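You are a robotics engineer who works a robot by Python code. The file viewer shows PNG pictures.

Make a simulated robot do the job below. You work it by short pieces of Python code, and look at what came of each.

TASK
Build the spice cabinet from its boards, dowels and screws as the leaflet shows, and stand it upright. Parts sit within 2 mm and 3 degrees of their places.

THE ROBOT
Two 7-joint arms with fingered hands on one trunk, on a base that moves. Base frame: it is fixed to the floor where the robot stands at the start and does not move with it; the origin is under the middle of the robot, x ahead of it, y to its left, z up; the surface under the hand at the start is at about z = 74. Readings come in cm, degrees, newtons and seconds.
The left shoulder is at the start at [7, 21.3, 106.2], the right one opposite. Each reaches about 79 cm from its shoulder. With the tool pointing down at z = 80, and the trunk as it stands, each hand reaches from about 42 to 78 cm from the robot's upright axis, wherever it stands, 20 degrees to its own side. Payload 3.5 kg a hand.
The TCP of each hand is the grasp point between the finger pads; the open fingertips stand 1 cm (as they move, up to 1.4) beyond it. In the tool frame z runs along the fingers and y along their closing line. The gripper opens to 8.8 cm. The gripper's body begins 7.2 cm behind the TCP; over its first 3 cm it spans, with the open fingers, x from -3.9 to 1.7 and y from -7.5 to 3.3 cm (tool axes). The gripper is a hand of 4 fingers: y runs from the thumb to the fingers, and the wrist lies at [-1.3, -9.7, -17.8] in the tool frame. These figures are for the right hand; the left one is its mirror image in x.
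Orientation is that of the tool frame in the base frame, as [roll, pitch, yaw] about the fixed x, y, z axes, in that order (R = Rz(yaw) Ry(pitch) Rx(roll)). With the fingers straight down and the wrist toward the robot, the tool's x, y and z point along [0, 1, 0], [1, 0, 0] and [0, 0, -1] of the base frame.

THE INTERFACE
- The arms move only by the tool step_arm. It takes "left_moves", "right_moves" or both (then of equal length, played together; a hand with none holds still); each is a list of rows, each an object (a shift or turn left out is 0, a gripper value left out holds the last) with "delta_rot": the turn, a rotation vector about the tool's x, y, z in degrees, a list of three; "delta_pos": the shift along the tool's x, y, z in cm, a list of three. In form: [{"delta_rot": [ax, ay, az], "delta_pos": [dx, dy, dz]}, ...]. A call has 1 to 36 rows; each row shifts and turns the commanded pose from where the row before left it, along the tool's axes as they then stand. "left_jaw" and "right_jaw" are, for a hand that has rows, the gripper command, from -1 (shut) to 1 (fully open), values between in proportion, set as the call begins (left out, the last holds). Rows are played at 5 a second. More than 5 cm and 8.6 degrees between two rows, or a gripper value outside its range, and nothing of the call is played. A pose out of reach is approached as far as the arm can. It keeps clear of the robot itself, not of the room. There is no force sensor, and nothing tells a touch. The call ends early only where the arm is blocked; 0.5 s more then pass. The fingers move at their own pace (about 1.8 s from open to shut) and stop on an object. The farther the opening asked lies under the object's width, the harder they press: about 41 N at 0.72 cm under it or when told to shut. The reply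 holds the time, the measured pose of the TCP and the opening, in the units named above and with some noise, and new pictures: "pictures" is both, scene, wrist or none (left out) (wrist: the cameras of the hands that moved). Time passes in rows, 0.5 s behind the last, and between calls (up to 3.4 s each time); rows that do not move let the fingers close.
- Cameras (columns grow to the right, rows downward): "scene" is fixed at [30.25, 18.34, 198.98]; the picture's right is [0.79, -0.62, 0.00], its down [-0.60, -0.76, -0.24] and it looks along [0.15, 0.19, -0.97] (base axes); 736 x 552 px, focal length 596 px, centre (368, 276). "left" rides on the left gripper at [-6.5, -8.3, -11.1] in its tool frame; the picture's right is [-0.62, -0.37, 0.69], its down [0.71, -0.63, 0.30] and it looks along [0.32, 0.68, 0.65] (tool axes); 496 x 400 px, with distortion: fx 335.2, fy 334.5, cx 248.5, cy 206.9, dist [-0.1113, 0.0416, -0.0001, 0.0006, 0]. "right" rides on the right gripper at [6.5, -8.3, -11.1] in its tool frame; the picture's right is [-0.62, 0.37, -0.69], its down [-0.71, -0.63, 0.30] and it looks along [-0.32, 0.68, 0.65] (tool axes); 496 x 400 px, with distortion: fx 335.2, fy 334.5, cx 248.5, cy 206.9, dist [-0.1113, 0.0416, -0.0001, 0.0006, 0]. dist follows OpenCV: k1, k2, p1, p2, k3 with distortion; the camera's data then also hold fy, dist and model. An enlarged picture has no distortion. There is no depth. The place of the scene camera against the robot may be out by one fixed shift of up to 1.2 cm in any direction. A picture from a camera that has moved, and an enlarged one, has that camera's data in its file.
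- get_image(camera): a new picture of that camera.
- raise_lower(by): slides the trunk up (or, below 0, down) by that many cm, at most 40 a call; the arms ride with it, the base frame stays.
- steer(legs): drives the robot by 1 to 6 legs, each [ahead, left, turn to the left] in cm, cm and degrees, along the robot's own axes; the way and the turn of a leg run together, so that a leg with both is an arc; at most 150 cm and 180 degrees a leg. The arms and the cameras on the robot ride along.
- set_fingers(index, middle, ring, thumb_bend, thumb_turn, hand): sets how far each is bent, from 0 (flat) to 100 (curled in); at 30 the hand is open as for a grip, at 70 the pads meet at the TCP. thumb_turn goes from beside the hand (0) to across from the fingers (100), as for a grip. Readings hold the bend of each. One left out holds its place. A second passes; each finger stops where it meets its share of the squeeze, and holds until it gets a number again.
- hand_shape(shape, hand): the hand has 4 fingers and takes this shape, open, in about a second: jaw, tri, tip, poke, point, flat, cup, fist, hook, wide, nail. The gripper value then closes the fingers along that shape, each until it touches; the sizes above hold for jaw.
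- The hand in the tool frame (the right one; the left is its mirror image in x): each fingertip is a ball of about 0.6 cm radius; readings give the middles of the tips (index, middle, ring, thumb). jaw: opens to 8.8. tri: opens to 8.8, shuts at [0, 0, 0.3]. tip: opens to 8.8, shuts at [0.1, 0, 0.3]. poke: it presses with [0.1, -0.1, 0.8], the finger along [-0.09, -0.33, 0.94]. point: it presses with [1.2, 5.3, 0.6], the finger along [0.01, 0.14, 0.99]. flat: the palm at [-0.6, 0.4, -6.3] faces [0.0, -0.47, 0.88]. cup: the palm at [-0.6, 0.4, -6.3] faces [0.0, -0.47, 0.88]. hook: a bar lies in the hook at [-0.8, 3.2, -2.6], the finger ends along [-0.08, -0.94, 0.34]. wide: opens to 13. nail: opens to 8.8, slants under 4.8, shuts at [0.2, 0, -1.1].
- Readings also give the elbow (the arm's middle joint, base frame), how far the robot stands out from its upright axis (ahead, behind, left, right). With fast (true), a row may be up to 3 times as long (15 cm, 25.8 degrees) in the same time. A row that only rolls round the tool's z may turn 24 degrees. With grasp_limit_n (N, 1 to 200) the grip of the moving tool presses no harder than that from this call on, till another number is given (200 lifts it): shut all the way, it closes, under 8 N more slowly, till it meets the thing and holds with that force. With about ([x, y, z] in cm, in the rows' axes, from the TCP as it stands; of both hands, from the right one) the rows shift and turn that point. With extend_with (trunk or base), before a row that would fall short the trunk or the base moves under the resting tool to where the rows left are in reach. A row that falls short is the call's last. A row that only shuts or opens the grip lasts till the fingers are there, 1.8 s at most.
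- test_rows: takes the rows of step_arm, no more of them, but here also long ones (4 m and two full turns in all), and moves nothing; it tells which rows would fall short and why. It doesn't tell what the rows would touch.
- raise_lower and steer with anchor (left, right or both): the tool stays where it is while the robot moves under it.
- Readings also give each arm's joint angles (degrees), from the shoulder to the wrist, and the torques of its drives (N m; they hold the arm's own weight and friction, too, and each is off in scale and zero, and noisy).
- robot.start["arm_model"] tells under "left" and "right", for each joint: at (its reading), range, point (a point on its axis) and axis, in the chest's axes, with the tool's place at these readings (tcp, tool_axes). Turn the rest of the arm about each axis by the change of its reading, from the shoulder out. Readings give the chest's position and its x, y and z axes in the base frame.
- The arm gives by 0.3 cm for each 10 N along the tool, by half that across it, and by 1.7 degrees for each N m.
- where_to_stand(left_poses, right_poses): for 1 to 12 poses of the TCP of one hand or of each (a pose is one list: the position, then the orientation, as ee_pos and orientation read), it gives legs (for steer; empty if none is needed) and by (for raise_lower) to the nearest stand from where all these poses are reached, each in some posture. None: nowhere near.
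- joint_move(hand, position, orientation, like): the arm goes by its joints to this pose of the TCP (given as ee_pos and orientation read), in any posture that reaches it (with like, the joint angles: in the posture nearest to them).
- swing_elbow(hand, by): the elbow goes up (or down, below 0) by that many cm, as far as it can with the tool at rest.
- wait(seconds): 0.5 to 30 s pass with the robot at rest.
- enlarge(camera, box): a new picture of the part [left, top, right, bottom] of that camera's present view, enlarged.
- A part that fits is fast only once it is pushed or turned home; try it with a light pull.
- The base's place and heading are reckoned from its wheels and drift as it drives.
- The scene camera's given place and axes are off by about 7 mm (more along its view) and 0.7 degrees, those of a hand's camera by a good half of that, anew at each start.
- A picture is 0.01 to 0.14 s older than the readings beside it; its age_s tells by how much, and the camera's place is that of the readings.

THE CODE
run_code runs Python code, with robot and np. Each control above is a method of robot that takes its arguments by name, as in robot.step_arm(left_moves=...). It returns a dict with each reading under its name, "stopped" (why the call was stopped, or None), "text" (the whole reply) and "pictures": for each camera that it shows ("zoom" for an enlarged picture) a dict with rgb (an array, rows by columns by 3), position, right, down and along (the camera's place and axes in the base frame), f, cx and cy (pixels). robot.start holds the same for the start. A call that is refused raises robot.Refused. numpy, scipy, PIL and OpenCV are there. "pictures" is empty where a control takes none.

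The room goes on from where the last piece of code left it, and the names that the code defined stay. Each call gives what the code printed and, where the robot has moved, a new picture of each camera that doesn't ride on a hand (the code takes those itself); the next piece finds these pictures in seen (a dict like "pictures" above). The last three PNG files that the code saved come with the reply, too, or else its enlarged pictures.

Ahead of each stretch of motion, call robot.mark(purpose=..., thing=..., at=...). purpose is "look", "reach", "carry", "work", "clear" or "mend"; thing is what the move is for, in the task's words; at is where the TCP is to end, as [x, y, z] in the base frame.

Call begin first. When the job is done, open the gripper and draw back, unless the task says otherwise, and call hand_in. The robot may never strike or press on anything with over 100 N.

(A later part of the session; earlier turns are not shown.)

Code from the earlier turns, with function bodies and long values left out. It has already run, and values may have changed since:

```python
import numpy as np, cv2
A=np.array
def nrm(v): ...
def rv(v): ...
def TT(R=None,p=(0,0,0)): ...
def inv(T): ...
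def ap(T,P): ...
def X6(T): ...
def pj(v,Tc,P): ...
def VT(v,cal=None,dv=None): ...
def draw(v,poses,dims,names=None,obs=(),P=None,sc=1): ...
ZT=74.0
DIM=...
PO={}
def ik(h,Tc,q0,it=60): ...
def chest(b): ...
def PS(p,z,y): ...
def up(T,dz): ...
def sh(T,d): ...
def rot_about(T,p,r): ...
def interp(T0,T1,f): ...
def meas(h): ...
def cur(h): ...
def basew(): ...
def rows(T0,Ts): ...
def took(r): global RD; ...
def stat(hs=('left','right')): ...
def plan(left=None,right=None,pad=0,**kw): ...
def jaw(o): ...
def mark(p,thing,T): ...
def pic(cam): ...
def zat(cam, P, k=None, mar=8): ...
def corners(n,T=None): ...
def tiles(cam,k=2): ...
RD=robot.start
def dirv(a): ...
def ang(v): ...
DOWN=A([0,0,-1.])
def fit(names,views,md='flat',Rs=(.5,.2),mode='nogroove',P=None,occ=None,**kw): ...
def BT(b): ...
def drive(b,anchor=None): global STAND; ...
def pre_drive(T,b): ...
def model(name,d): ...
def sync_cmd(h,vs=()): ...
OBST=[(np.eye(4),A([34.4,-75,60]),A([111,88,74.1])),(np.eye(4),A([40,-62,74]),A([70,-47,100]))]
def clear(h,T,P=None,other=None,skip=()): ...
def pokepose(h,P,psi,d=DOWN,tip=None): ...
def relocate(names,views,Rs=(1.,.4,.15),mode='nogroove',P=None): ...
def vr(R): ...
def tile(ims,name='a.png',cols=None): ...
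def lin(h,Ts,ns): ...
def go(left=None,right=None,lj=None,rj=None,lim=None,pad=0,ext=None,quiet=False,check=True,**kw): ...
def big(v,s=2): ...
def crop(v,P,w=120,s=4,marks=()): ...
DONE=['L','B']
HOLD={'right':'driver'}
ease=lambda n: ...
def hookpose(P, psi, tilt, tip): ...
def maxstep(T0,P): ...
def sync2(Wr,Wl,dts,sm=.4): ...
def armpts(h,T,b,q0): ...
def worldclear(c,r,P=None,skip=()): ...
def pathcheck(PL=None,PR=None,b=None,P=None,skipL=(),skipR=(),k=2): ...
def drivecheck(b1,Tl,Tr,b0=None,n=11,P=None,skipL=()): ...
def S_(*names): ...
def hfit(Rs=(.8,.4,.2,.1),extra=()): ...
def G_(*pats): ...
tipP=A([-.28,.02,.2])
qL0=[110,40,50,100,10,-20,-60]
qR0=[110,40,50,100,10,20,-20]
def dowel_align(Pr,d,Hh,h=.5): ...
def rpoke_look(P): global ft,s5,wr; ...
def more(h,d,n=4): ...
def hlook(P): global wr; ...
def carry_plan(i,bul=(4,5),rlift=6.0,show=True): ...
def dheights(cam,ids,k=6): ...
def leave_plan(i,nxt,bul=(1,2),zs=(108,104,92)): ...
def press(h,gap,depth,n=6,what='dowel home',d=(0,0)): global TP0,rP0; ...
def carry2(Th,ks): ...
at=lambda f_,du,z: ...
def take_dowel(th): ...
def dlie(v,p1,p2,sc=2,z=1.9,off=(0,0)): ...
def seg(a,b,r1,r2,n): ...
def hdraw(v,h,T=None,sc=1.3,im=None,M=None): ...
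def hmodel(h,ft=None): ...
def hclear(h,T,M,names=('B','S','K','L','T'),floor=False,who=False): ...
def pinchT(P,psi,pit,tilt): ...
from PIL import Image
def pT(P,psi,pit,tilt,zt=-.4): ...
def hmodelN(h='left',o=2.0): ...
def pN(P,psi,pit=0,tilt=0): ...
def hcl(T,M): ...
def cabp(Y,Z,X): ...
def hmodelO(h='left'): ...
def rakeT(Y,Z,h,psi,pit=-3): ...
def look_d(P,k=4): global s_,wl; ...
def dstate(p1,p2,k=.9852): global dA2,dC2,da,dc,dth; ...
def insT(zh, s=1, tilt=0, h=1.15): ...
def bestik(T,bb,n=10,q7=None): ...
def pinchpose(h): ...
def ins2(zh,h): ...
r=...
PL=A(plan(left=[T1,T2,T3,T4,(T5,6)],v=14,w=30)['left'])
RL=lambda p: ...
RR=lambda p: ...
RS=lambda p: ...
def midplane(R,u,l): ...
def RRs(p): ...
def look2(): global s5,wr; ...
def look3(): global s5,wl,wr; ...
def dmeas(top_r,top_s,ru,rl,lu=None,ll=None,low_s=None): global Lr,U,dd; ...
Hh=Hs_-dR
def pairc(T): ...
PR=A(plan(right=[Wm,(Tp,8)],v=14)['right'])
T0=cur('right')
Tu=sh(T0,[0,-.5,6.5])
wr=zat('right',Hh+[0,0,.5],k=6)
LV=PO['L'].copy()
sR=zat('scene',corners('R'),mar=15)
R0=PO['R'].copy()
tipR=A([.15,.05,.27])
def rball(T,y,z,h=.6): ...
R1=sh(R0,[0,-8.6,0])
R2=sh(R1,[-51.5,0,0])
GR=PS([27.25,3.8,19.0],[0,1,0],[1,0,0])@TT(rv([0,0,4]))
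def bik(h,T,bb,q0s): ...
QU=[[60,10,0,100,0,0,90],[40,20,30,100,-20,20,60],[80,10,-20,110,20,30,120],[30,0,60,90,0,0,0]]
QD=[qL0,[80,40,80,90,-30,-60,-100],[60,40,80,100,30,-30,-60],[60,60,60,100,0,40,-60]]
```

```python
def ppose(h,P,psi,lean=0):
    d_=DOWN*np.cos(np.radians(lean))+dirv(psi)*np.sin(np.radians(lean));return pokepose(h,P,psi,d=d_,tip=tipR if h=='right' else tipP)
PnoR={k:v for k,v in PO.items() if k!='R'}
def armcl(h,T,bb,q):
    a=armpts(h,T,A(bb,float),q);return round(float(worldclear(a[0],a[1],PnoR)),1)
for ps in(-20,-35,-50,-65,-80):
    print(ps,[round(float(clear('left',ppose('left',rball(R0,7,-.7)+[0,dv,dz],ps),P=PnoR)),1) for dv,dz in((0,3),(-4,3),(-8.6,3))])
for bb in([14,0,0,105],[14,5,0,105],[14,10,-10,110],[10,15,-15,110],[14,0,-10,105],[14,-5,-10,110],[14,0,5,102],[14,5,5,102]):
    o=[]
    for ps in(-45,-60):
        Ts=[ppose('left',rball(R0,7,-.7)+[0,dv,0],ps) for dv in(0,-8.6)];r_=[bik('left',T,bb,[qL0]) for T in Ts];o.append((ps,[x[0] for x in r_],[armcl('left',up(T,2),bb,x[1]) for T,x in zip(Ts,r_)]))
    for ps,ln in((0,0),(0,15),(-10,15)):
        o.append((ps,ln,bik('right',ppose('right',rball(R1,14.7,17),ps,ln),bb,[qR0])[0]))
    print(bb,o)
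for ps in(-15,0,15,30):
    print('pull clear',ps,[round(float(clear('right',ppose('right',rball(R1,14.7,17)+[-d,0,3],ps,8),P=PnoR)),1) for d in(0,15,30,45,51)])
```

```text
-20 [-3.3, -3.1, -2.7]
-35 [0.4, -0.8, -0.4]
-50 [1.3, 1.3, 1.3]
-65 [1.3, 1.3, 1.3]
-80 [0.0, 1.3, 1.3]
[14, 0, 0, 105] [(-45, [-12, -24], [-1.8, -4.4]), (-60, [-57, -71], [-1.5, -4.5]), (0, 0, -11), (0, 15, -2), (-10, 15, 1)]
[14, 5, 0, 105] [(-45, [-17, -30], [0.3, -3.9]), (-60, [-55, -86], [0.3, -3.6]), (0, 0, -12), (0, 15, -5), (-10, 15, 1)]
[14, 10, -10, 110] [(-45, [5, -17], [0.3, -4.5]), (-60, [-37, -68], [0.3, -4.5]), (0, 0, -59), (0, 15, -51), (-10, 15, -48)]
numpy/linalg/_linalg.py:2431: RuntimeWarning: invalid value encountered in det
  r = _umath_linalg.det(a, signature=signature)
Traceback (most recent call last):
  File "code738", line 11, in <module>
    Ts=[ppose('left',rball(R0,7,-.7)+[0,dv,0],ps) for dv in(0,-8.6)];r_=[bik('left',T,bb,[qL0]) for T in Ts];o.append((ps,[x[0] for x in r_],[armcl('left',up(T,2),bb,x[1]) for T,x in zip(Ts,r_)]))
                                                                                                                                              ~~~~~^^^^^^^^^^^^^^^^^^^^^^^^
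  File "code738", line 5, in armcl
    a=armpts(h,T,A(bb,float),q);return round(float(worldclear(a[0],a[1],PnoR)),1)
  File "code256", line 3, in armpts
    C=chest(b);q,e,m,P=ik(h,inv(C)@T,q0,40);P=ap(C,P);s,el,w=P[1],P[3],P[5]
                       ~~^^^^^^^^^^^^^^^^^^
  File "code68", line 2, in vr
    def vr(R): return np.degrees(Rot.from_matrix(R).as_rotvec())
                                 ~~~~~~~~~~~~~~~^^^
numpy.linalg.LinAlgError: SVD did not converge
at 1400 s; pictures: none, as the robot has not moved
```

```python
def armcl(h,T,bb,q):
    if q is None: return None
    a=armpts(h,T,A(bb,float),q);return round(float(worldclear(a[0],a[1],PnoR)),1)
for bb in([14,-8,30,110],[14,-8,40,110],[14,-4,35,110],[14,-4,45,110],[14,-8,40,104],[14,-4,35,104]):
    o=[]
    for ps in(55,70,85):
        Ts=[ppose('right',rball(R0,7,-.7)+[0,dv,0],ps) for dv in(0,-8.6)];r_=[bik('right',T,bb,[qR0]) for T in Ts];o.append((ps,[x[0] for x in r_],[armcl('right',up(T,3),bb,x[1]) for T,x in zip(Ts,r_)]))
    for ps in(0,15):
        o.append((ps,[bik('right',ppose('right',rball(R1,14.7,17)-[d,0,0],ps),bb,[qR0])[0] for d in(0,15,22,28)]))
    print(bb,o)
print(RD['stands out'],RD['trunk travel left (down, up)'])
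```

```text
[14, -8, 30, 110] [(55, [33, 45], [1.4, 1.4]), (70, [-17, 8], [1.4, 1.4]), (85, [-53, -34], [1.4, 1.4]), (0, [56, 40, 26, 17]), (15, [49, 44, 29, 19])]
[14, -8, 40, 110] [(55, [52, 58], [1.4, 1.4]), (70, [29, 35], [1.4, 1.4]), (85, [-22, -8], [1.4, 1.4]), (0, [65, 36, 22, 14]), (15, [58, 40, 26, 16])]
[14, -4, 35, 110] [(55, [49, 53], [1.4, 1.4]), (70, [24, 30], [1.4, 1.4]), (85, [-28, -15], [1.4, 1.4]), (0, [61, 38, 25, 16]), (15, [52, 43, 29, 19])]
[14, -4, 45, 110] [(55, [61, 56], [1.4, 1.4]), (70, [40, 40], [1.4, 1.4]), (85, [2, 5], [1.4, 1.4]), (0, [65, 36, 23, 14]), (15, [57, 39, 28, 19])]
[14, -8, 40, 104] [(55, [63, 67], [1.4, 1.4]), (70, [44, 50], [1.4, 1.4]), (85, [4, 22], [1.4, 1.4]), (0, [61, 28, 14, 3]), (15, [61, 32, 17, 7])]
[14, -4, 35, 104] [(55, [60, 65], [1.4, 1.4]), (70, [40, 44], [1.4, 1.4]), (85, [-6, 5], [1.4, 1.4]), (0, [63, 31, 16, 6]), (15, [62, 36, 21, 10])]
[58.1, 26.5, 49.2, 41.8] [-66.4, 17.6]
at 1400 s; pictures: none, as the robot has not moved
```

```python
b1=[13,-4,35,110];b3=[-16,-26,0,110]
Pa0=ppose('right',rball(R0,7,-.8),55)
TRp=pre_drive(up(Pa0,9),b1)
Bn=BT(basew())
def brel(p,z,y): return Bn@PS(p,z,y)
TLp=Bn@TT((inv(BT(b3))@R2@GR)[:3,:3],[42,24,106])
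T0l=cur('left');T0r=cur('right');print((inv(Bn)@T0l).round(2))
Wl=[brel([45,17,104],nrm([.5,-.8,-.35]),[-.35,-.55,.75]),brel([47,20,104],nrm([.7,-.45,-.55]),[.6,.1,.75]),brel([47,20,103],nrm([.8,-.5,-.3]),[.55,.8,.1]),brel([45,22,103],nrm([.95,-.25,-.15]),[.15,.7,-.7]),TLp]
Wr=[sh(interp(T0r,TRp,.1),[0,-1,4.5]),TT(interp(T0r,TRp,.35)[:3,:3],[44,-5,107]),TT(interp(T0r,TRp,.65)[:3,:3],[50,-17,100]),interp(T0r,TRp,.92),TRp]
PR,PL=sync2(Wr,Wl,[1.4,1.4,1.8,1.6,1.4]);print(len(PL),maxstep(PL),maxstep(PR));pathcheck(PL,PR,k=3)
print(drivecheck(b1,TLp,TRp))
r=robot.test_rows(left_moves=rows(cur('left'),list(PL[::2])+[PL[-1]]),right_moves=rows(cur('right'),list(PR[::2])+[PR[-1]]));print(r['text'][:300])
```

```text
[[-3.0000e-02 -1.0000e+00  1.0000e-02  4.2780e+01]
 [-1.5000e-01 -1.0000e-02 -9.9000e-01  1.0290e+01]
 [ 9.9000e-01 -3.0000e-02 -1.5000e-01  1.0185e+02]
 [ 0.0000e+00  0.0000e+00  0.0000e+00  1.0000e+00]]
Traceback (most recent call last):
  File "code740", line 10, in <module>
    PR,PL=sync2(Wr,Wl,[1.4,1.4,1.8,1.6,1.4]);print(len(PL),maxstep(PL),maxstep(PR));pathcheck(PL,PR,k=3)
                                                           ~~~~~~~^^^^
TypeError: maxstep() missing 1 required positional argument: 'P'
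at 1400 s; pictures: none, as the robot has not moved
```

```python
print(len(PL),maxstep('left',PL),maxstep('right',PR));pathcheck(PL,PR,k=3)
print(drivecheck(b1,TLp,TRp))
r=robot.test_rows(left_moves=rows(cur('left'),list(PL[::2])+[PL[-1]]),right_moves=rows(cur('right'),list(PR[::2])+[PR[-1]]));print(r['text'][:300])
print([round(float(np.linalg.norm(vr(a[:3,:3].T@b_[:3,:3])))) for a,b_ in zip([T0l]+Wl,Wl)])
```

```text
Traceback (most recent call last):
  File "code741", line 1, in <module>
    print(len(PL),maxstep('left',PL),maxstep('right',PR));pathcheck(PL,PR,k=3)
                  ~~~~~~~^^^^^^^^^^^
  File "code239", line 2, in maxstep
    P=[T0]+list(P);return max(np.linalg.norm(a[:3,3]-b[:3,3]) for a,b in zip(P,P[1:])),max(np.linalg.norm(vr(a[:3,:3].T@b[:3,:3])) for a,b in zip(P,P[1:]))
                          ~~~^^^^^^^^^^^^^^^^^^^^^^^^^^^^^^^^^^^^^^^^^^^^^^^^^^^^^^^^^
  File "code239", line 2, in <genexpr>
    P=[T0]+list(P);return max(np.linalg.norm(a[:3,3]-b[:3,3]) for a,b in zip(P,P[1:])),max(np.linalg.norm(vr(a[:3,:3].T@b[:3,:3])) for a,b in zip(P,P[1:]))
                                             ~^^^^^^
TypeError: string indices must be integers, not 'tuple'
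at 1400 s; pictures: none, as the robot has not moved
```

```python
print(len(PL),maxstep(T0l,PL),maxstep(T0r,PR));pathcheck(PL,PR,k=3)
print(drivecheck(b1,TLp,TRp))
print([round(float(np.linalg.norm(vr(a[:3,:3].T@b_[:3,:3])))) for a,b_ in zip([T0l]+Wl,Wl)])
def tst(PL=None,PR=None):
    a={}
    for h,P in(('left',PL),('right',PR)):
        if P is not None: k=int(np.ceil(len(P)/36));a[h+'_moves']=rows(cur(h),[P[i] for i in list(range(len(P)-1,-1,-k))[::-1]])
    t=robot.test_rows(**a)['text'];print(t.split('\n')[0][:500]);return 'every row is in reach' in t
tst(PL,PR)
```

```text
53 (np.float64(0.7862710091159213), np.float64(8.18352945975507)) (np.float64(1.5391445857165535), np.float64(2.1076404593664746))
margin L [19, 23, 28, 34, 22, 10, -15, -47, -62, -74, -82, -121, -127, -144, -187, -242, -327, -351, -360]
margin R [48, 48, 48, 49, 49, 50, 50, 50, 52, 53, 54, 57, 62, 67, 68, 65, 63, 61, 60]
world L [4, 5, 7, 9, 11, 12, 11, 10, 9, 9, 8, 8, 9, 10, 11, 11, 10, 9, 9]
world R [2, 3, 3, 4, 5, 7, 8, 9, 11, 13, 16, 18, 17, 13, 9, 8, 8, 7, 7]
pair [5, 6, 7, 9, 14, 20, 27, 32, 34, 37, 40, 39, 36, 36, 35, 34, 33, 33, 32]
[[14 15 16 16 16 17 17 17 17 17 17]
 [ 7  7  7  7  7  7  7  7  5  2  3]
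 [-4 -4 -3 -1  0  2  4  6  8 10 13]]
2.396687619625249
[71, 77, 61, 58, 46]
left hand would fall short: row 11, 12, 13, 14, 15, 16, 17, 18, 19, 20, 21, 22, 23, 24, 25, 26, 27 (row 11: joint 4 at its end (1 is at the shoulder); short by 0.3 cm and 12.0 degrees; the last pose is in reach with the trunk moved by -15.0 cm; with extend_with the robot looks for a place from which the rows are in reach)
at 1400 s; pictures: scene
```

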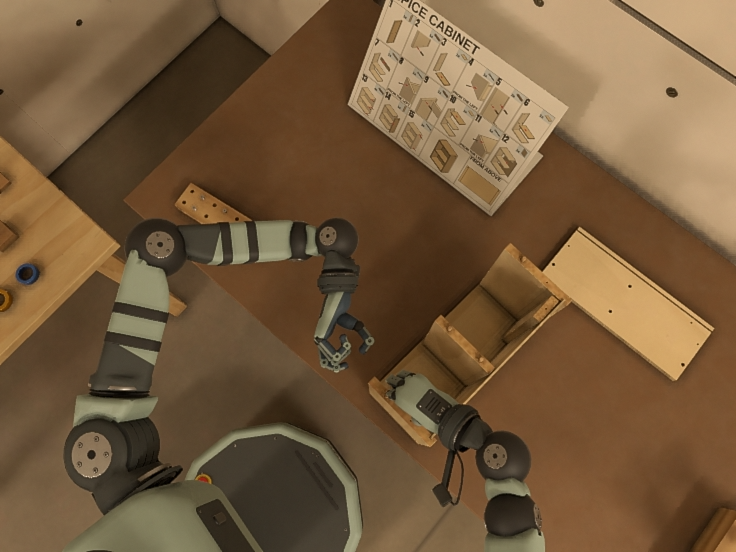

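```python
TRp=pre_drive(sh(Pa0,[-1,-7,10]),b1)
TLp=brel([53,20,96],nrm([.78,-.55,-.3]),[.6,.8,.1])
Wl=[brel([46,15,103],nrm([.4,-.85,-.3]),[-.55,-.5,.65]),brel([50,18,101],nrm([.6,-.6,-.5]),[.3,-.3,.85]),brel([52,19,98],nrm([.7,-.5,-.5]),[.65,.35,.6]),TLp]
Wr=[sh(interp(T0r,TRp,.12),[0,-1,4.5]),TT(interp(T0r,TRp,.45)[:3,:3],[44,-10,106]),interp(T0r,TRp,.88),TRp]
PR,PL=sync2(Wr,Wl,[1.1,1.3,1.3,1.1]);print(len(PL),maxstep(T0l,PL),maxstep(T0r,PR));pathcheck(PL,PR,k=3)
dc_=drivecheck(b1,TLp,TRp);print(dc_)
if tst(PL,PR) and dc_>4:
    mark('reach','right side board',Pa0)
    go(left=PL,right=PR,lj=jaw(4.0))
```

```text
33 (np.float64(0.8204009202436464), np.float64(8.051058675525862)) (np.float64(2.966917599423585), np.float64(4.061686630688891))
margin L [19, 24, 30, 36, 30, 22, 17, 12, 10, 10, 10, 11]
margin R [48, 47, 47, 47, 49, 49, 53, 56, 63, 67, 69, 69]
world L [4, 5, 7, 8, 9, 10, 10, 11, 9, 8, 9, 9]
world R [2, 3, 4, 6, 7, 11, 14, 17, 11, 10, 9, 8]
pair [5, 6, 8, 14, 21, 29, 36, 44, 48, 48, 48, 48]
[[ 9 10 10 11 11 12 12 13 13 13 13]
 [ 8  8  8  8  8  8  8  8  7  7  6]
 [-4 -4 -3 -1  0  2  4  6  8 10 13]]
5.994904168925788
every row is in reach
left t 1407 p [51.25 28.76 96.13] dp [-0.12  0.11  0.13] dr [-0.   -0.26 -0.04] open 4.03 q [73, 60, 66, 133, -71, 61, -69] elb [ 27.  60. 104.]
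right t 1407 p [ 49.79 -31.11  85.  ] dp [-0.2  -0.02  0.19] dr [ 0.08 -0.24 -0.13] open 0.0 q [107, 58, 37, 72, -6, -18, -72] elb [ 10. -30. 113.]
at 1407 s; pictures: scene
```

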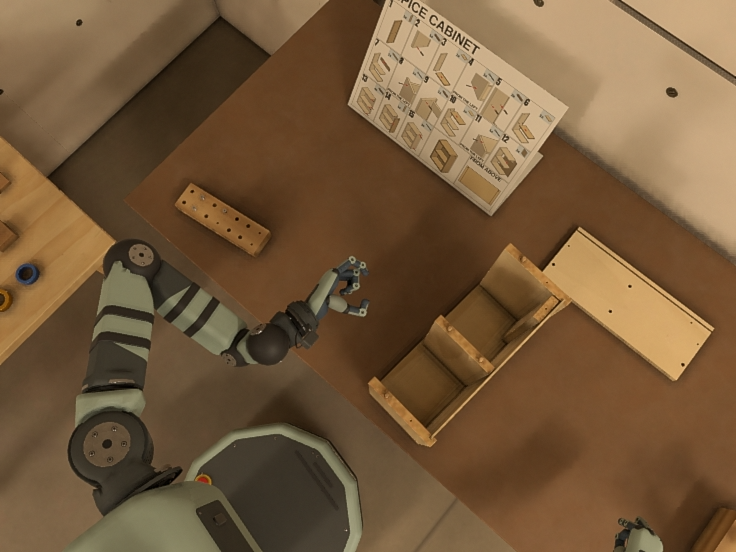

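```python
s=hfit(Rs=(.4,.2,.1));LV=PO['L'].copy()
FE={'Bd':[27.53,3.5,.75],'Bp':[26.5,9,.75],'Sf':[27.65,3,15.75],'Sr':[27.5,10.1,15.75],'Td':[27.63,3.5,33.25],'Tp':[26.5,9,33.25],'Rp':[26.5,11.95,29.8],'Km':[26.9,13.05,17]}
SV={};ims=[]
for k,p in FE.items():
    P=ap(LV,p);SV[k]=zat('scene',P,k=6);im=crop(SV[k],P,w=40,s=6,marks=[P]);
    for rr in((.28,) if k[1] in 'dfr' else (.16,)):
        q=(pj(SV[k],VT(SV[k]),A([P+rr*dirv(a) for a in range(0,360,30)]))-SV[k]['crop'][:2]+.5)*6-.5
        for x in q: cv2.circle(im,(int(round(x[0])),int(round(x[1]))),1,(0,255,255),-1)
    ims.append(im)
tile(ims,'a.png',cols=4);Image.fromarray(draw(s,PO,DIM,DONE,sc=1.7)).save('b.png')
```

```text
cab moved [0.   0.01 0.   0.02 0.   0.  ] origin [38.38 17.91 73.98]
at 1407 s; pictures: a.png, b.png
```

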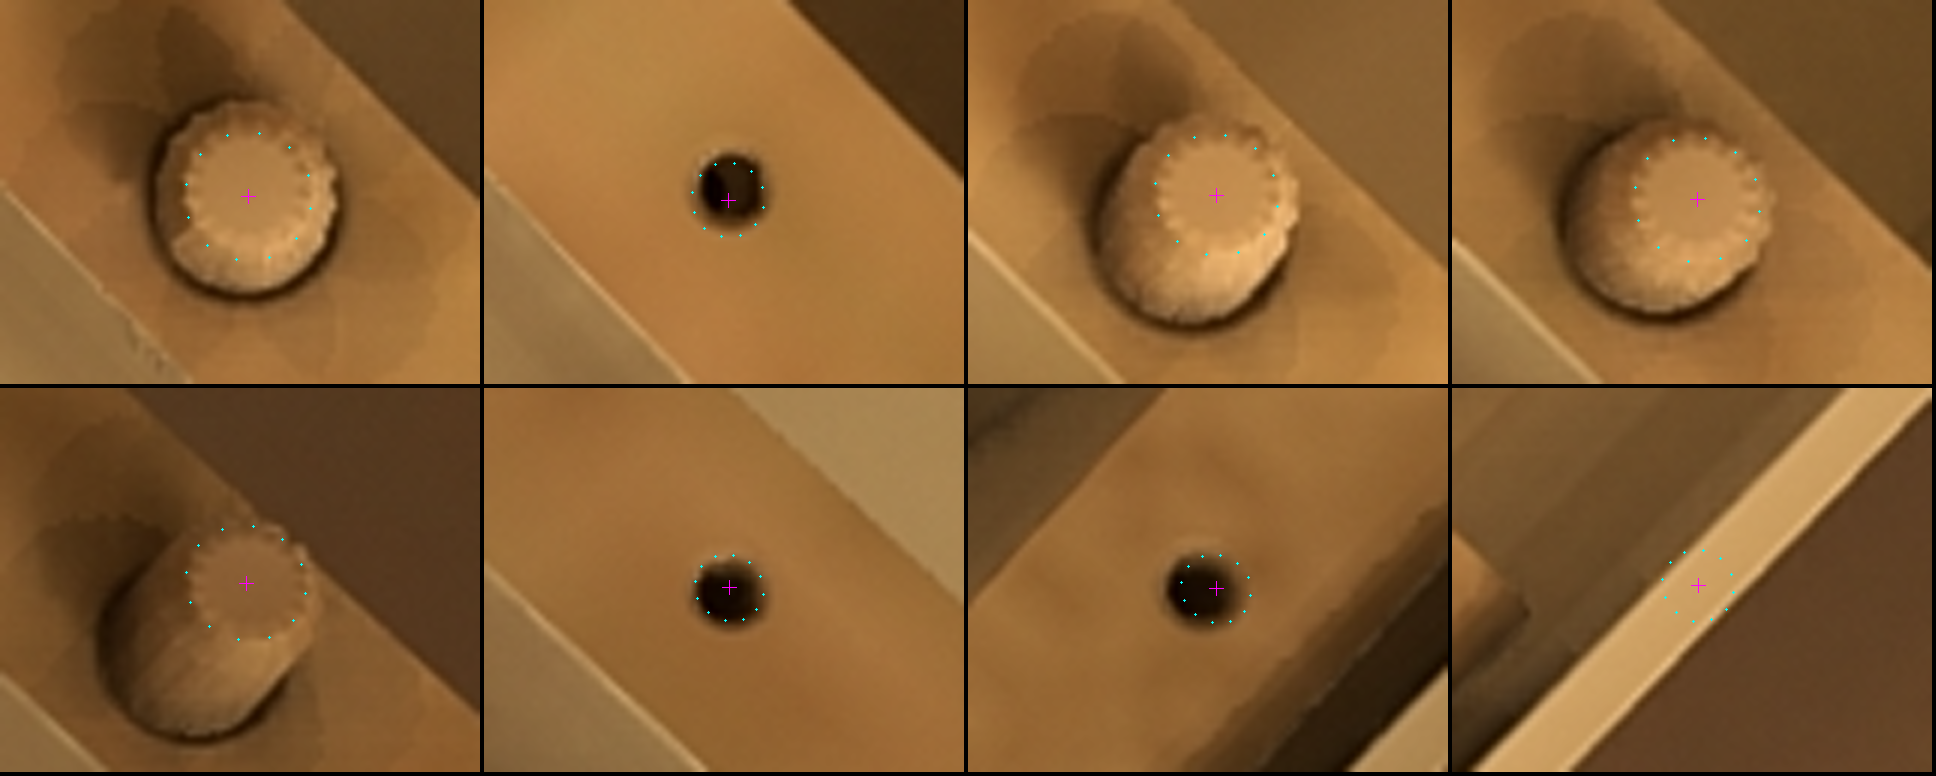

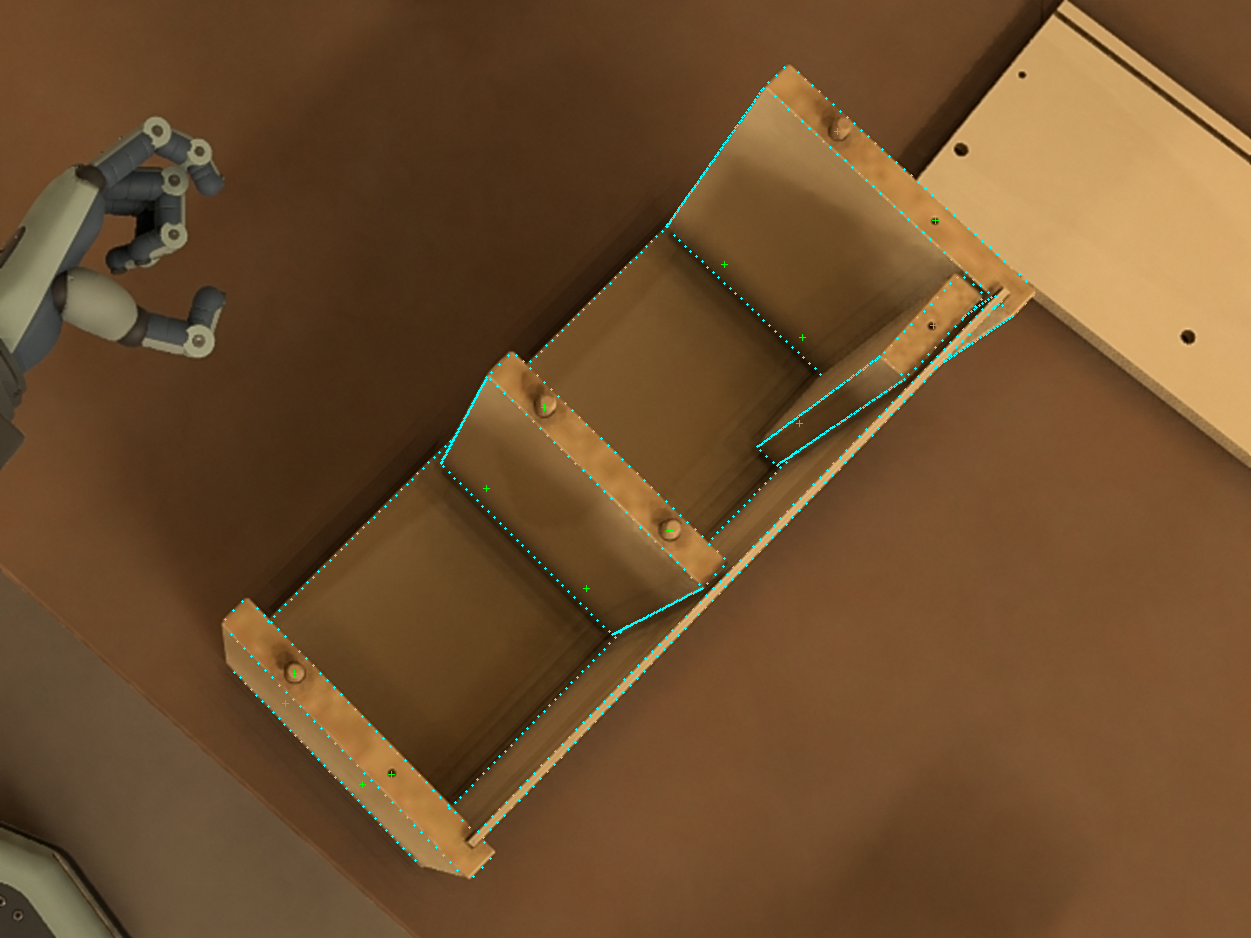

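```python
drive(b1[:3])
vL=tiles('left');vR=tiles('right');ob=relocate(['K','L','S','B','T','Ra','R','blk'],vL+vR,mode='sil');stat();print(basew())
tile([big(draw(pic('left'),PO,DIM)),big(draw(pic('right'),PO,DIM))],'a.png')
```

```text
base [ 12.7  -3.7  34.8 110.2]
edges 67 med 0.009 p90 0.019 | pts 2 med 0.004 max 0.009
stand 26 shift at work [ 0.28  0.63 -0.  ] yaw 0.43 [0.06 0.12 0.17]
left t 1410 p [44.65 43.4  96.12] dp [-0.13 -0.2   0.12] dr [ 0.18 -0.28  0.16] open 4.03 q [73, 60, 66, 134, -71, 61, -69] elb [  6.  47. 105.]
right t 1410 p [86.95  1.16 85.03] dp [-0.01 -0.12  0.22] dr [ 0.23 -0.11 -0.13] open 0.0 q [107, 58, 36, 72, -6, -18, -72] elb [ 59. -27. 113.]
[ 13.02871578  -3.3200999   35.22870106 110.16      ]
at 1410 s; pictures: scene, a.png
```

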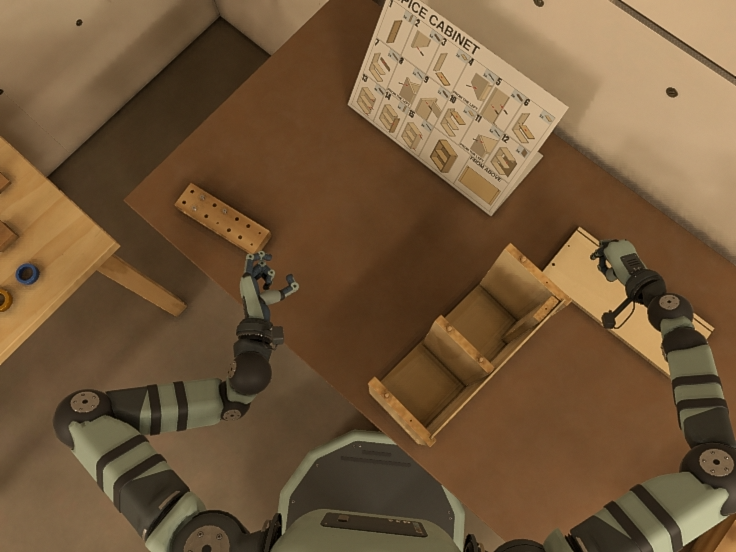

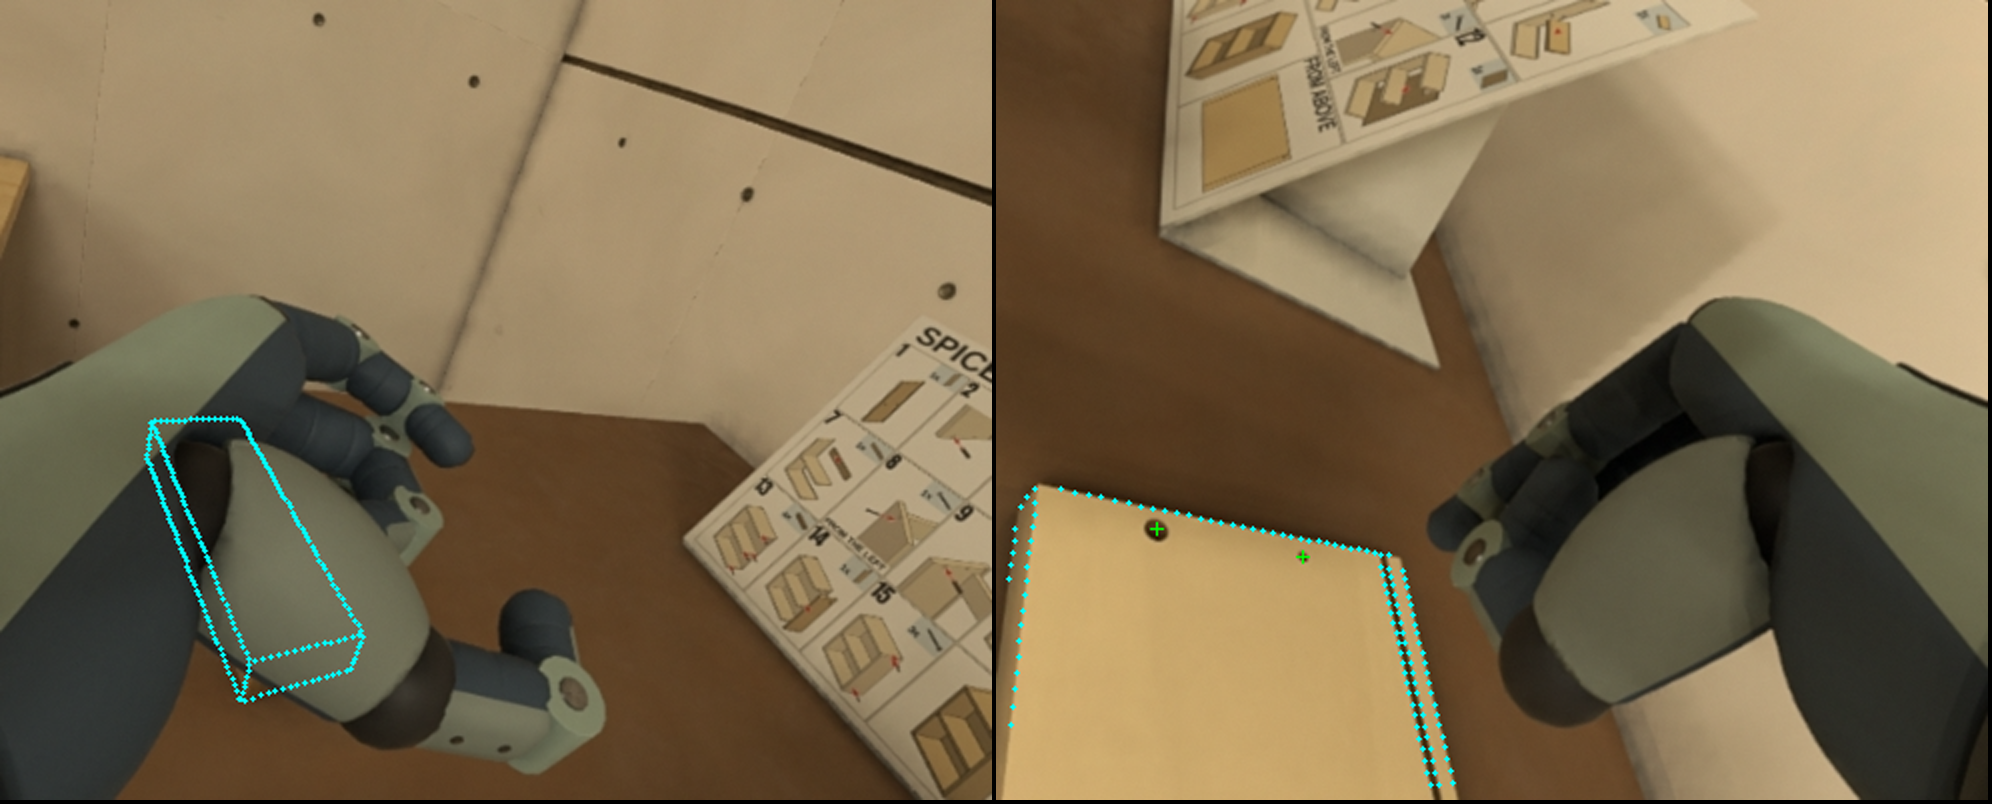

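```python
sync_cmd('right',vR)
mark('reach','right side board',Pa0)
r=took(robot.set_fingers(index=48,middle=48,ring=48,thumb_bend=100,hand='right'));FT=A(r['right_fingertips']);print(FT,r['right_bend'])
MR=hmodel('right')
def rakeR(P,psi,tilt,k=1):
    T=hookpose(P,psi,tilt,FT[k]);low=ap(T,FT[:3])[:,2].min();return up(T,P[2]-low)
def lowest(T,M=None):
    M=MR if M is None else M;c=ap(T,M[:,:3]);h=c[:,2]-M[:,3]-ZT;return round(float(h[(M[:,2]<-1.5)&(M[:,1]<1.5)].min()),1)
for tl in(5,15):
  for ps in(50,60,70):
    Ts=[rakeR(rball(R0,7,-1.2,.8)+[0,dv,0],ps,tl,2) for dv in(0,-9.2)];r_=[bik('right',T,basew(),[qR0]) for T in Ts]
    print(tl,ps,[x[0] for x in r_],[hclear('right',T,MR,names=('T','K'),who=True)[:2] for T in Ts],lowest(Ts[0]))
  print('pull',[bik('right',rakeR(rball(R1,15.2,17,.8)-[d,0,0],0,tl),basew(),[qR0])[0] for d in(0,15,20,25)])
```

```text
[[ 0.48  3.52  0.43]
 [-0.87  1.98 -0.48]
 [-2.32  1.6  -1.22]
 [ 0.93  2.89 -2.87]] [44.0, 63.0, 70.0, 100.0, 71.0]
5 50 [59, 68] [(np.float64(-0.3546147469484793), 'T'), (np.float64(1.9746227522297772), 'table')] 3.5
5 60 [55, 62] [(np.float64(0.6314342919430005), 'T'), (np.float64(1.9746227522297772), 'table')] 3.5
5 70 [46, 53] [(np.float64(1.9746227522297772), 'table'), (np.float64(1.9746227522297772), 'table')] 3.5
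pull [51, 42, 31, 20]
15 50 [62, 69] [(np.float64(-1.2569992082670836), 'T'), (np.float64(1.720611355114869), 'table')] 2.2
15 60 [56, 62] [(np.float64(-0.031928515858535844), 'T'), (np.float64(1.720611355114869), 'table')] 2.2
15 70 [45, 50] [(np.float64(1.720611355114869), 'table'), (np.float64(1.720611355114869), 'table')] 2.2
pull [59, 39, 28, 19]
at 1411 s; pictures: scene
```

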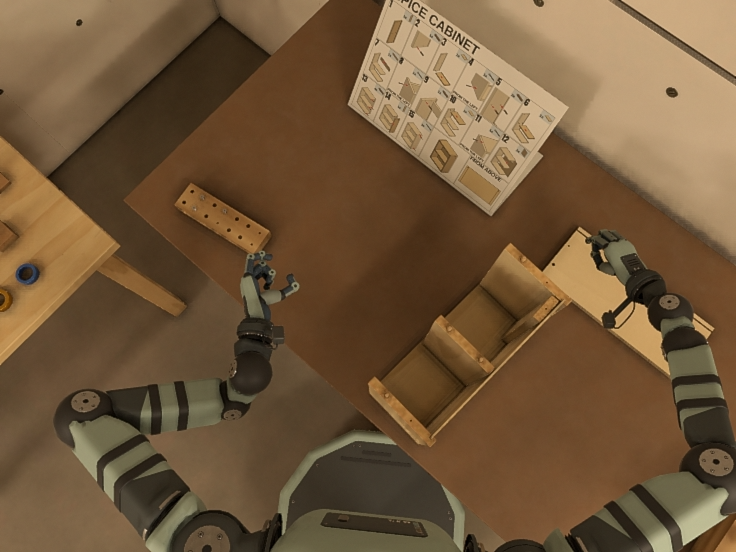

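```python
FTe=A([[.5,3.0,.4],[-.9,3.0,.35],[-2.3,3.0,.1],FT[3]]);FT=FTe;MR=hmodel('right',FT)
Th=rakeR(rball(R0,7,-1.3,3.6),68,5,2)
go(right=[up(interp(cur('right'),Th,.6),1),(Th,8)],pad=1)
print(RD['right_fingertips'],RD['right_bend'])
vr_=pic('right');tile([big(draw(vr_,PO,DIM,['R']))],'a.png')
```

```text
right t 1413 p [84.62  6.2  77.68] dp [-0.01  0.12 -0.04] dr [-0.09  0.04  0.13] open 1.6 q [98, 40, 33, 60, -2, -24, -73] elb [ 61. -18. 111.]
[[0.48, 3.34, 0.27], [-0.99, 2.97, 0.34], [-2.33, 3.02, 0.01], [1.09, 2.95, -2.71]] [44.0, 48.0, 49.0, 100.0, 69.0]
at 1413 s; pictures: scene, a.png
```

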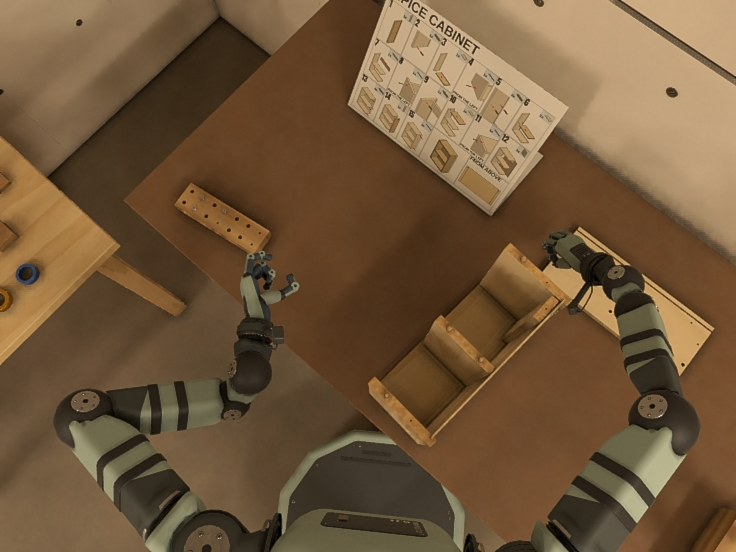

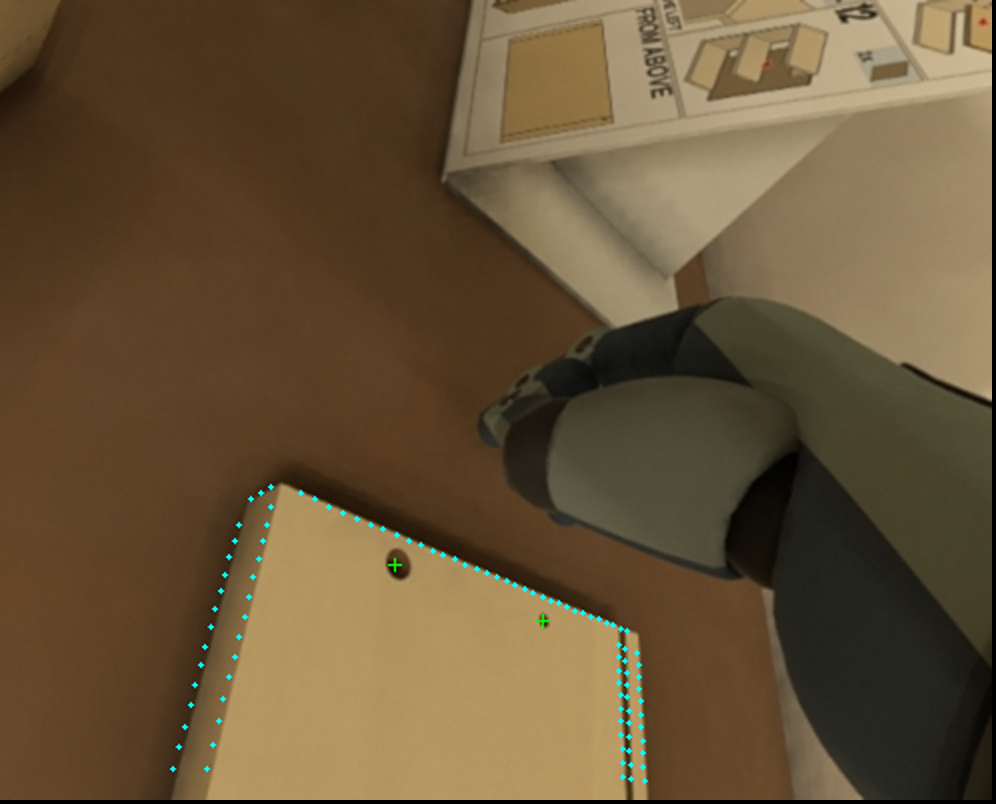

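```python
FT=A(RD['right_fingertips']);MR=hmodel('right',FT)
Ta=rakeR(rball(R0,7.1,-1.1,.72),68,5,2);Tb=sh(Ta,[0,-9.1,0])
mark('carry','right side board (slide it clear of the cabinet)',Tb)
go(right=A(list(lin('right',[Ta],[3]))+[interp(Ta,Tb,f) for f in ease(9)]))
def rfit(Texp,show=True):
    PO['R']=Texp.copy();s=zat('scene',corners('R'),mar=15);fit(['R'],[s],md='flat',Rs=(1.5,.8,.4,.2,.1),mode='sil');print('R off',X6(inv(Texp)@PO['R']).round(2),'corners',ap(PO['R'],[[26.5,0,0],[26.5,0,34],[26.5,14,0]])[:,:2].round(1).tolist())
    if show: tile([draw(s,PO,DIM,['R'],sc=1.3)],'a.png')
rfit(R1)
```

```text
right t 1416 p [84.76 -3.27 74.79] dp [ 0.06 -0.06  0.01] dr [ 0.   -0.    0.23] open 1.58 q [96, 50, 29, 60, -9, -28, -78] elb [ 60. -23. 110.]
edges 216 med 0.018 p90 0.033 | pts 4 med 0.005 max 0.017
R off [ 0.    0.07 -0.06  0.22  0.    0.  ] corners [[81.0, -1.8], [80.9, -35.8], [95.0, -1.9]]
at 1416 s; pictures: scene, a.png
```

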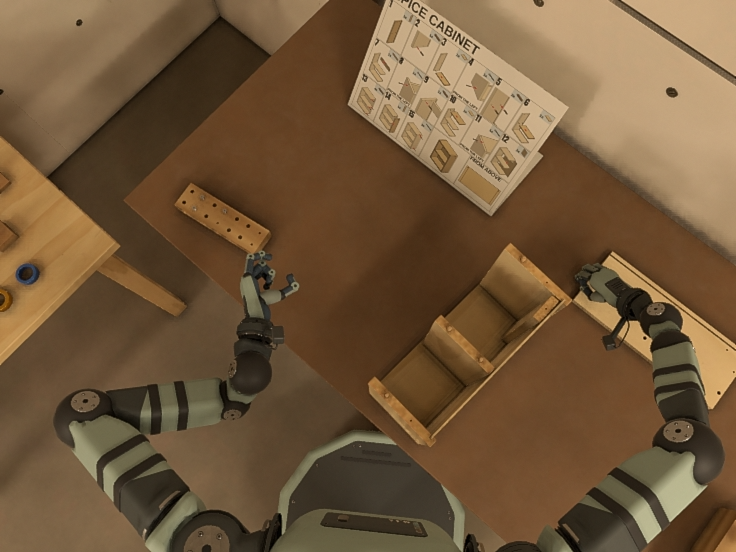

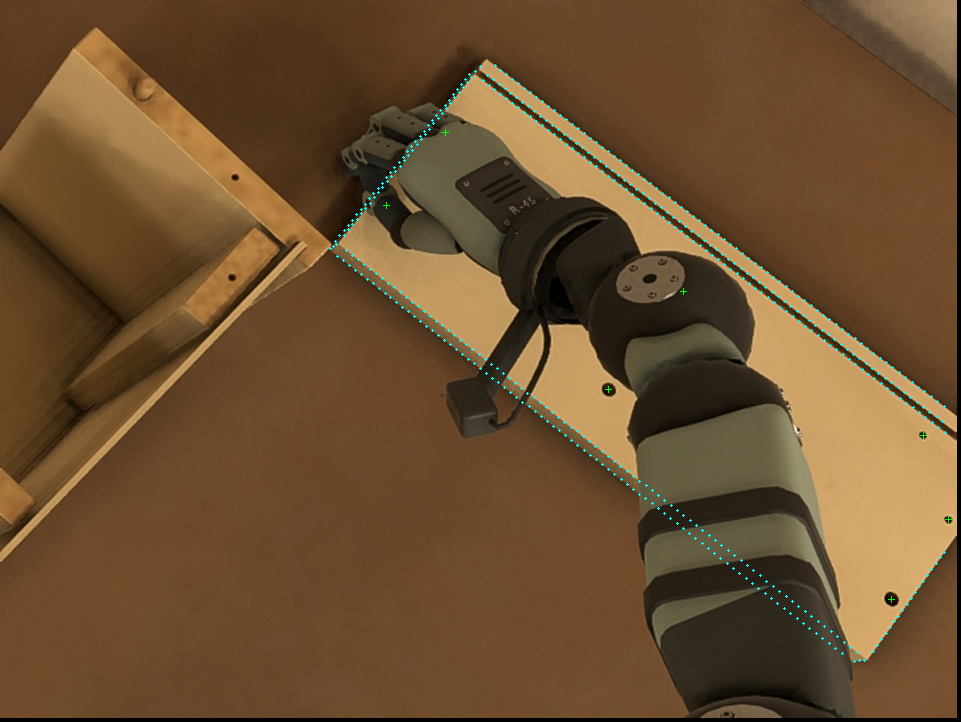

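```python
R1=PO['R'].copy();psR=ang(R1[:3,1]);T0=cur('right')
Pb=rakeR(rball(R1,15.4,16.33,.72),psR+2,5,1)
W=[(sh(T0,[0,.5,2.6]),10),up(interp(T0,Pb,.5),4),up(Pb,3),(Pb,7)]
PR=A(plan(right=W)['right']);print([round(float(clear('right',T,P=PnoR)),1) for T in PR[::2]])
mark('reach','right side board (far edge)',Pb)
go(right=PR,quiet=True)
Tb=sh(Pb,[-22.8,-.1,0]);mark('carry','right side board (pull it to the table edge)',sh(Pb,[-52.3,0,0]))
go(right=A([interp(Pb,Tb,f) for f in ease(14)]))
rfit(sh(R1,[-22,0,0]));print(ap(inv(PO['R'])@meas('right'),A(RD['right_fingertips'])[:3]).round(2))
```

```text
[0.0, 1.9, 2.9, 3.4, 3.1, 2.5, 0.7, -0.4]
right t 1423 p [ 70.6  -17.32  74.75] dp [ 0.1   0.11 -0.03] dr [ 0.  -0.   0.1] open 1.38 q [124, 95, 26, 121, 30, 49, -53] elb [ 48. -41. 107.]
edges 117 med 0.072 p90 0.139 | pts 0 med 0.000 max 0.000
R off [ 0.    2.04 -1.66  6.31  0.    0.  ] corners [[61.0, -0.2], [57.2, -34.0], [74.9, -1.8]]
[[27.27 14.25 15.05]
 [27.28 14.58 16.4 ]
 [27.21 14.32 18.03]]
at 1423 s; pictures: scene, a.png
```

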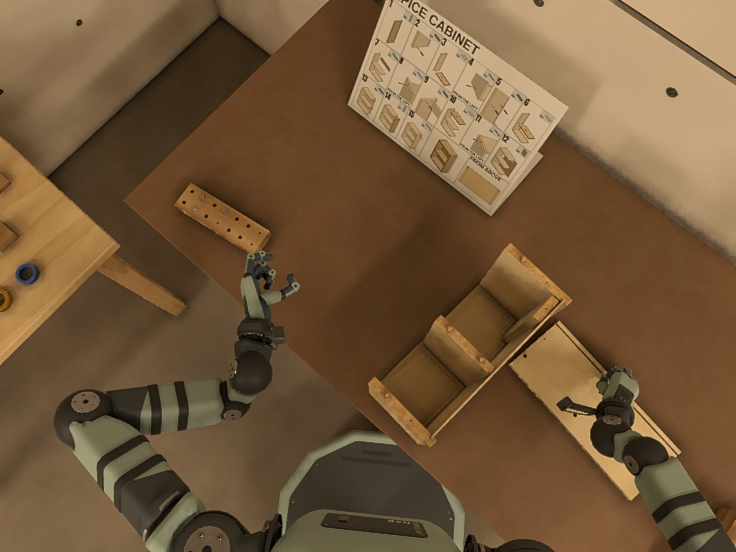

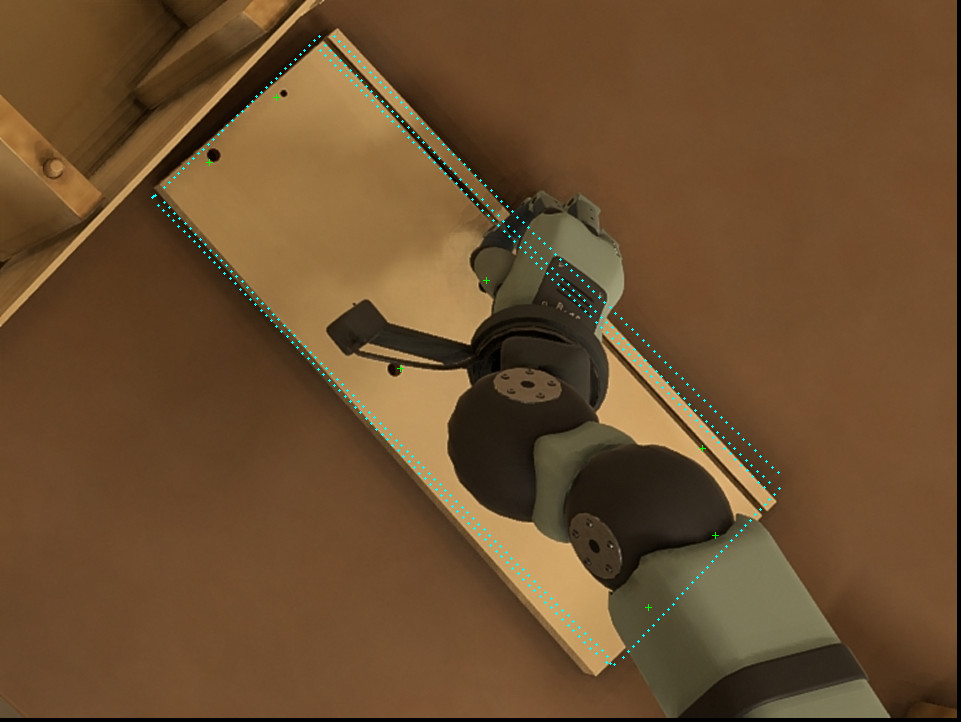

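```python
c0=ap(PO['R'],[27,7,14]);rfit(rot_about(PO['R'],c0,[0,0,-2.5]));print(ang(PO['R'][:3,1]),ap(inv(PO['R'])@meas('right'),A(RD['right_fingertips'])[:3]).round(2),RD['right_fingertips'],RD['right_bend'])
s=hfit(Rs=(.3,.15,.1))
```

```text
edges 230 med 0.016 p90 0.032 | pts 2 med 0.017 max 0.025
R off [ 0.   -0.1  -0.04  0.41  0.    0.  ] corners [[61.6, 0.1], [56.0, -33.5], [75.4, -2.2]]
-9.400865132046029 [[27.27 14.5  14.66]
 [27.28 14.89 16.  ]
 [27.21 14.72 17.63]] [[0.47, 2.88, 0.29], [-0.92, 3.0, 0.31], [-2.49, 2.52, 0.2], [1.04, 2.65, -2.5]] [49.0, 48.0, 51.0, 100.0, 68.0]
cab moved [ 0.    0.   -0.   -0.01 -0.   -0.  ] origin [38.38 17.91 73.98]
at 1423 s; pictures: a.png
```

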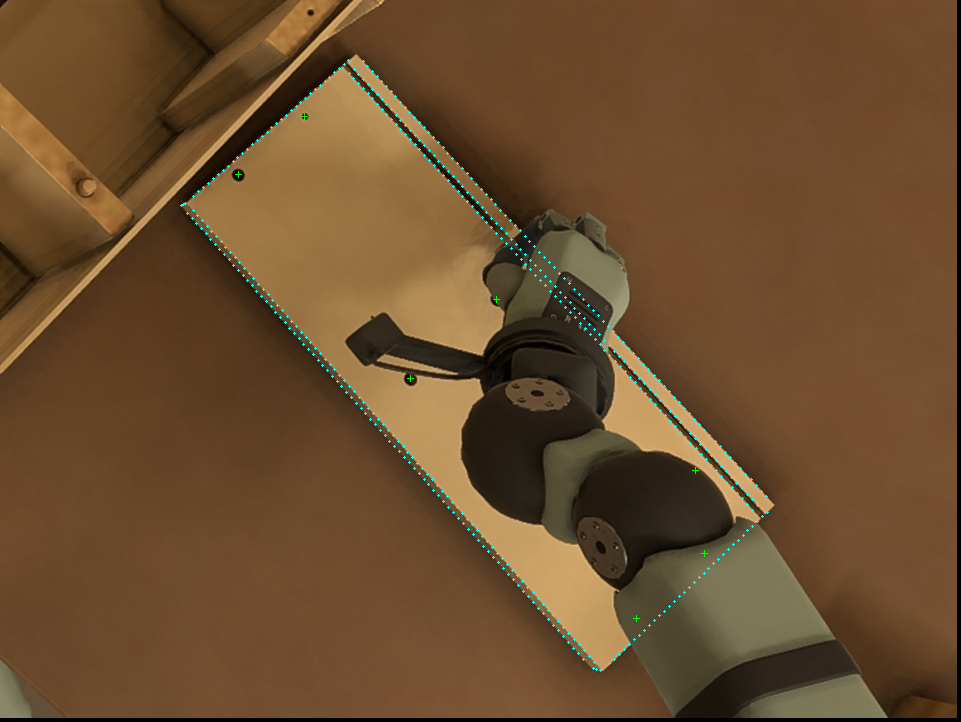

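```python
Rn=PO['R'].copy();R2=rot_about(Rn,ap(Rn,[27,14,16.2]),[0,0,9.4]);o_=ap(R2,[27,0,0]);R2=sh(R2,[29.8-o_[0],-2.0-o_[1],0])
Mb=R2@inv(Rn);B2=Mb@BT(basew());b2=[B2[0,3],B2[1,3],ang(B2[:3,0]),110];print(np.round(b2,1),ap(R2,[[27,0,0],[27,0,34]]).round(1))
drivecheck(b2,cur('left'),up(cur('right'),3),P=PnoR)
mark('carry','right side board (pull it to the table edge)',Mb@cur('right'))
drive(b2[:3])
rfit(R2);print(ang(PO['R'][:3,1]))
```

```text
[-17.5 -13.3  44.6 110. ] [[ 29.8  -2.   75. ]
 [ 29.8 -36.   75. ]]
[[ 14  15  17  19  20  22  24  26  29  31  34]
 [  3   3   3   3   3   3   3   3   3   3   3]
 [ 13  10   7   4   1  -2  -6  -9 -12 -15 -18]]
base [-17.3 -13.5  44.  110.2]
edges 169 med 0.012 p90 0.037 | pts 3 med 0.005 max 0.032
R off [ 0.   -1.75  2.07 -6.67  0.    0.  ] corners [[28.0, -4.1], [32.0, -37.8], [42.0, -2.4]]
6.667114688520759
at 1434 s; pictures: scene, a.png
```

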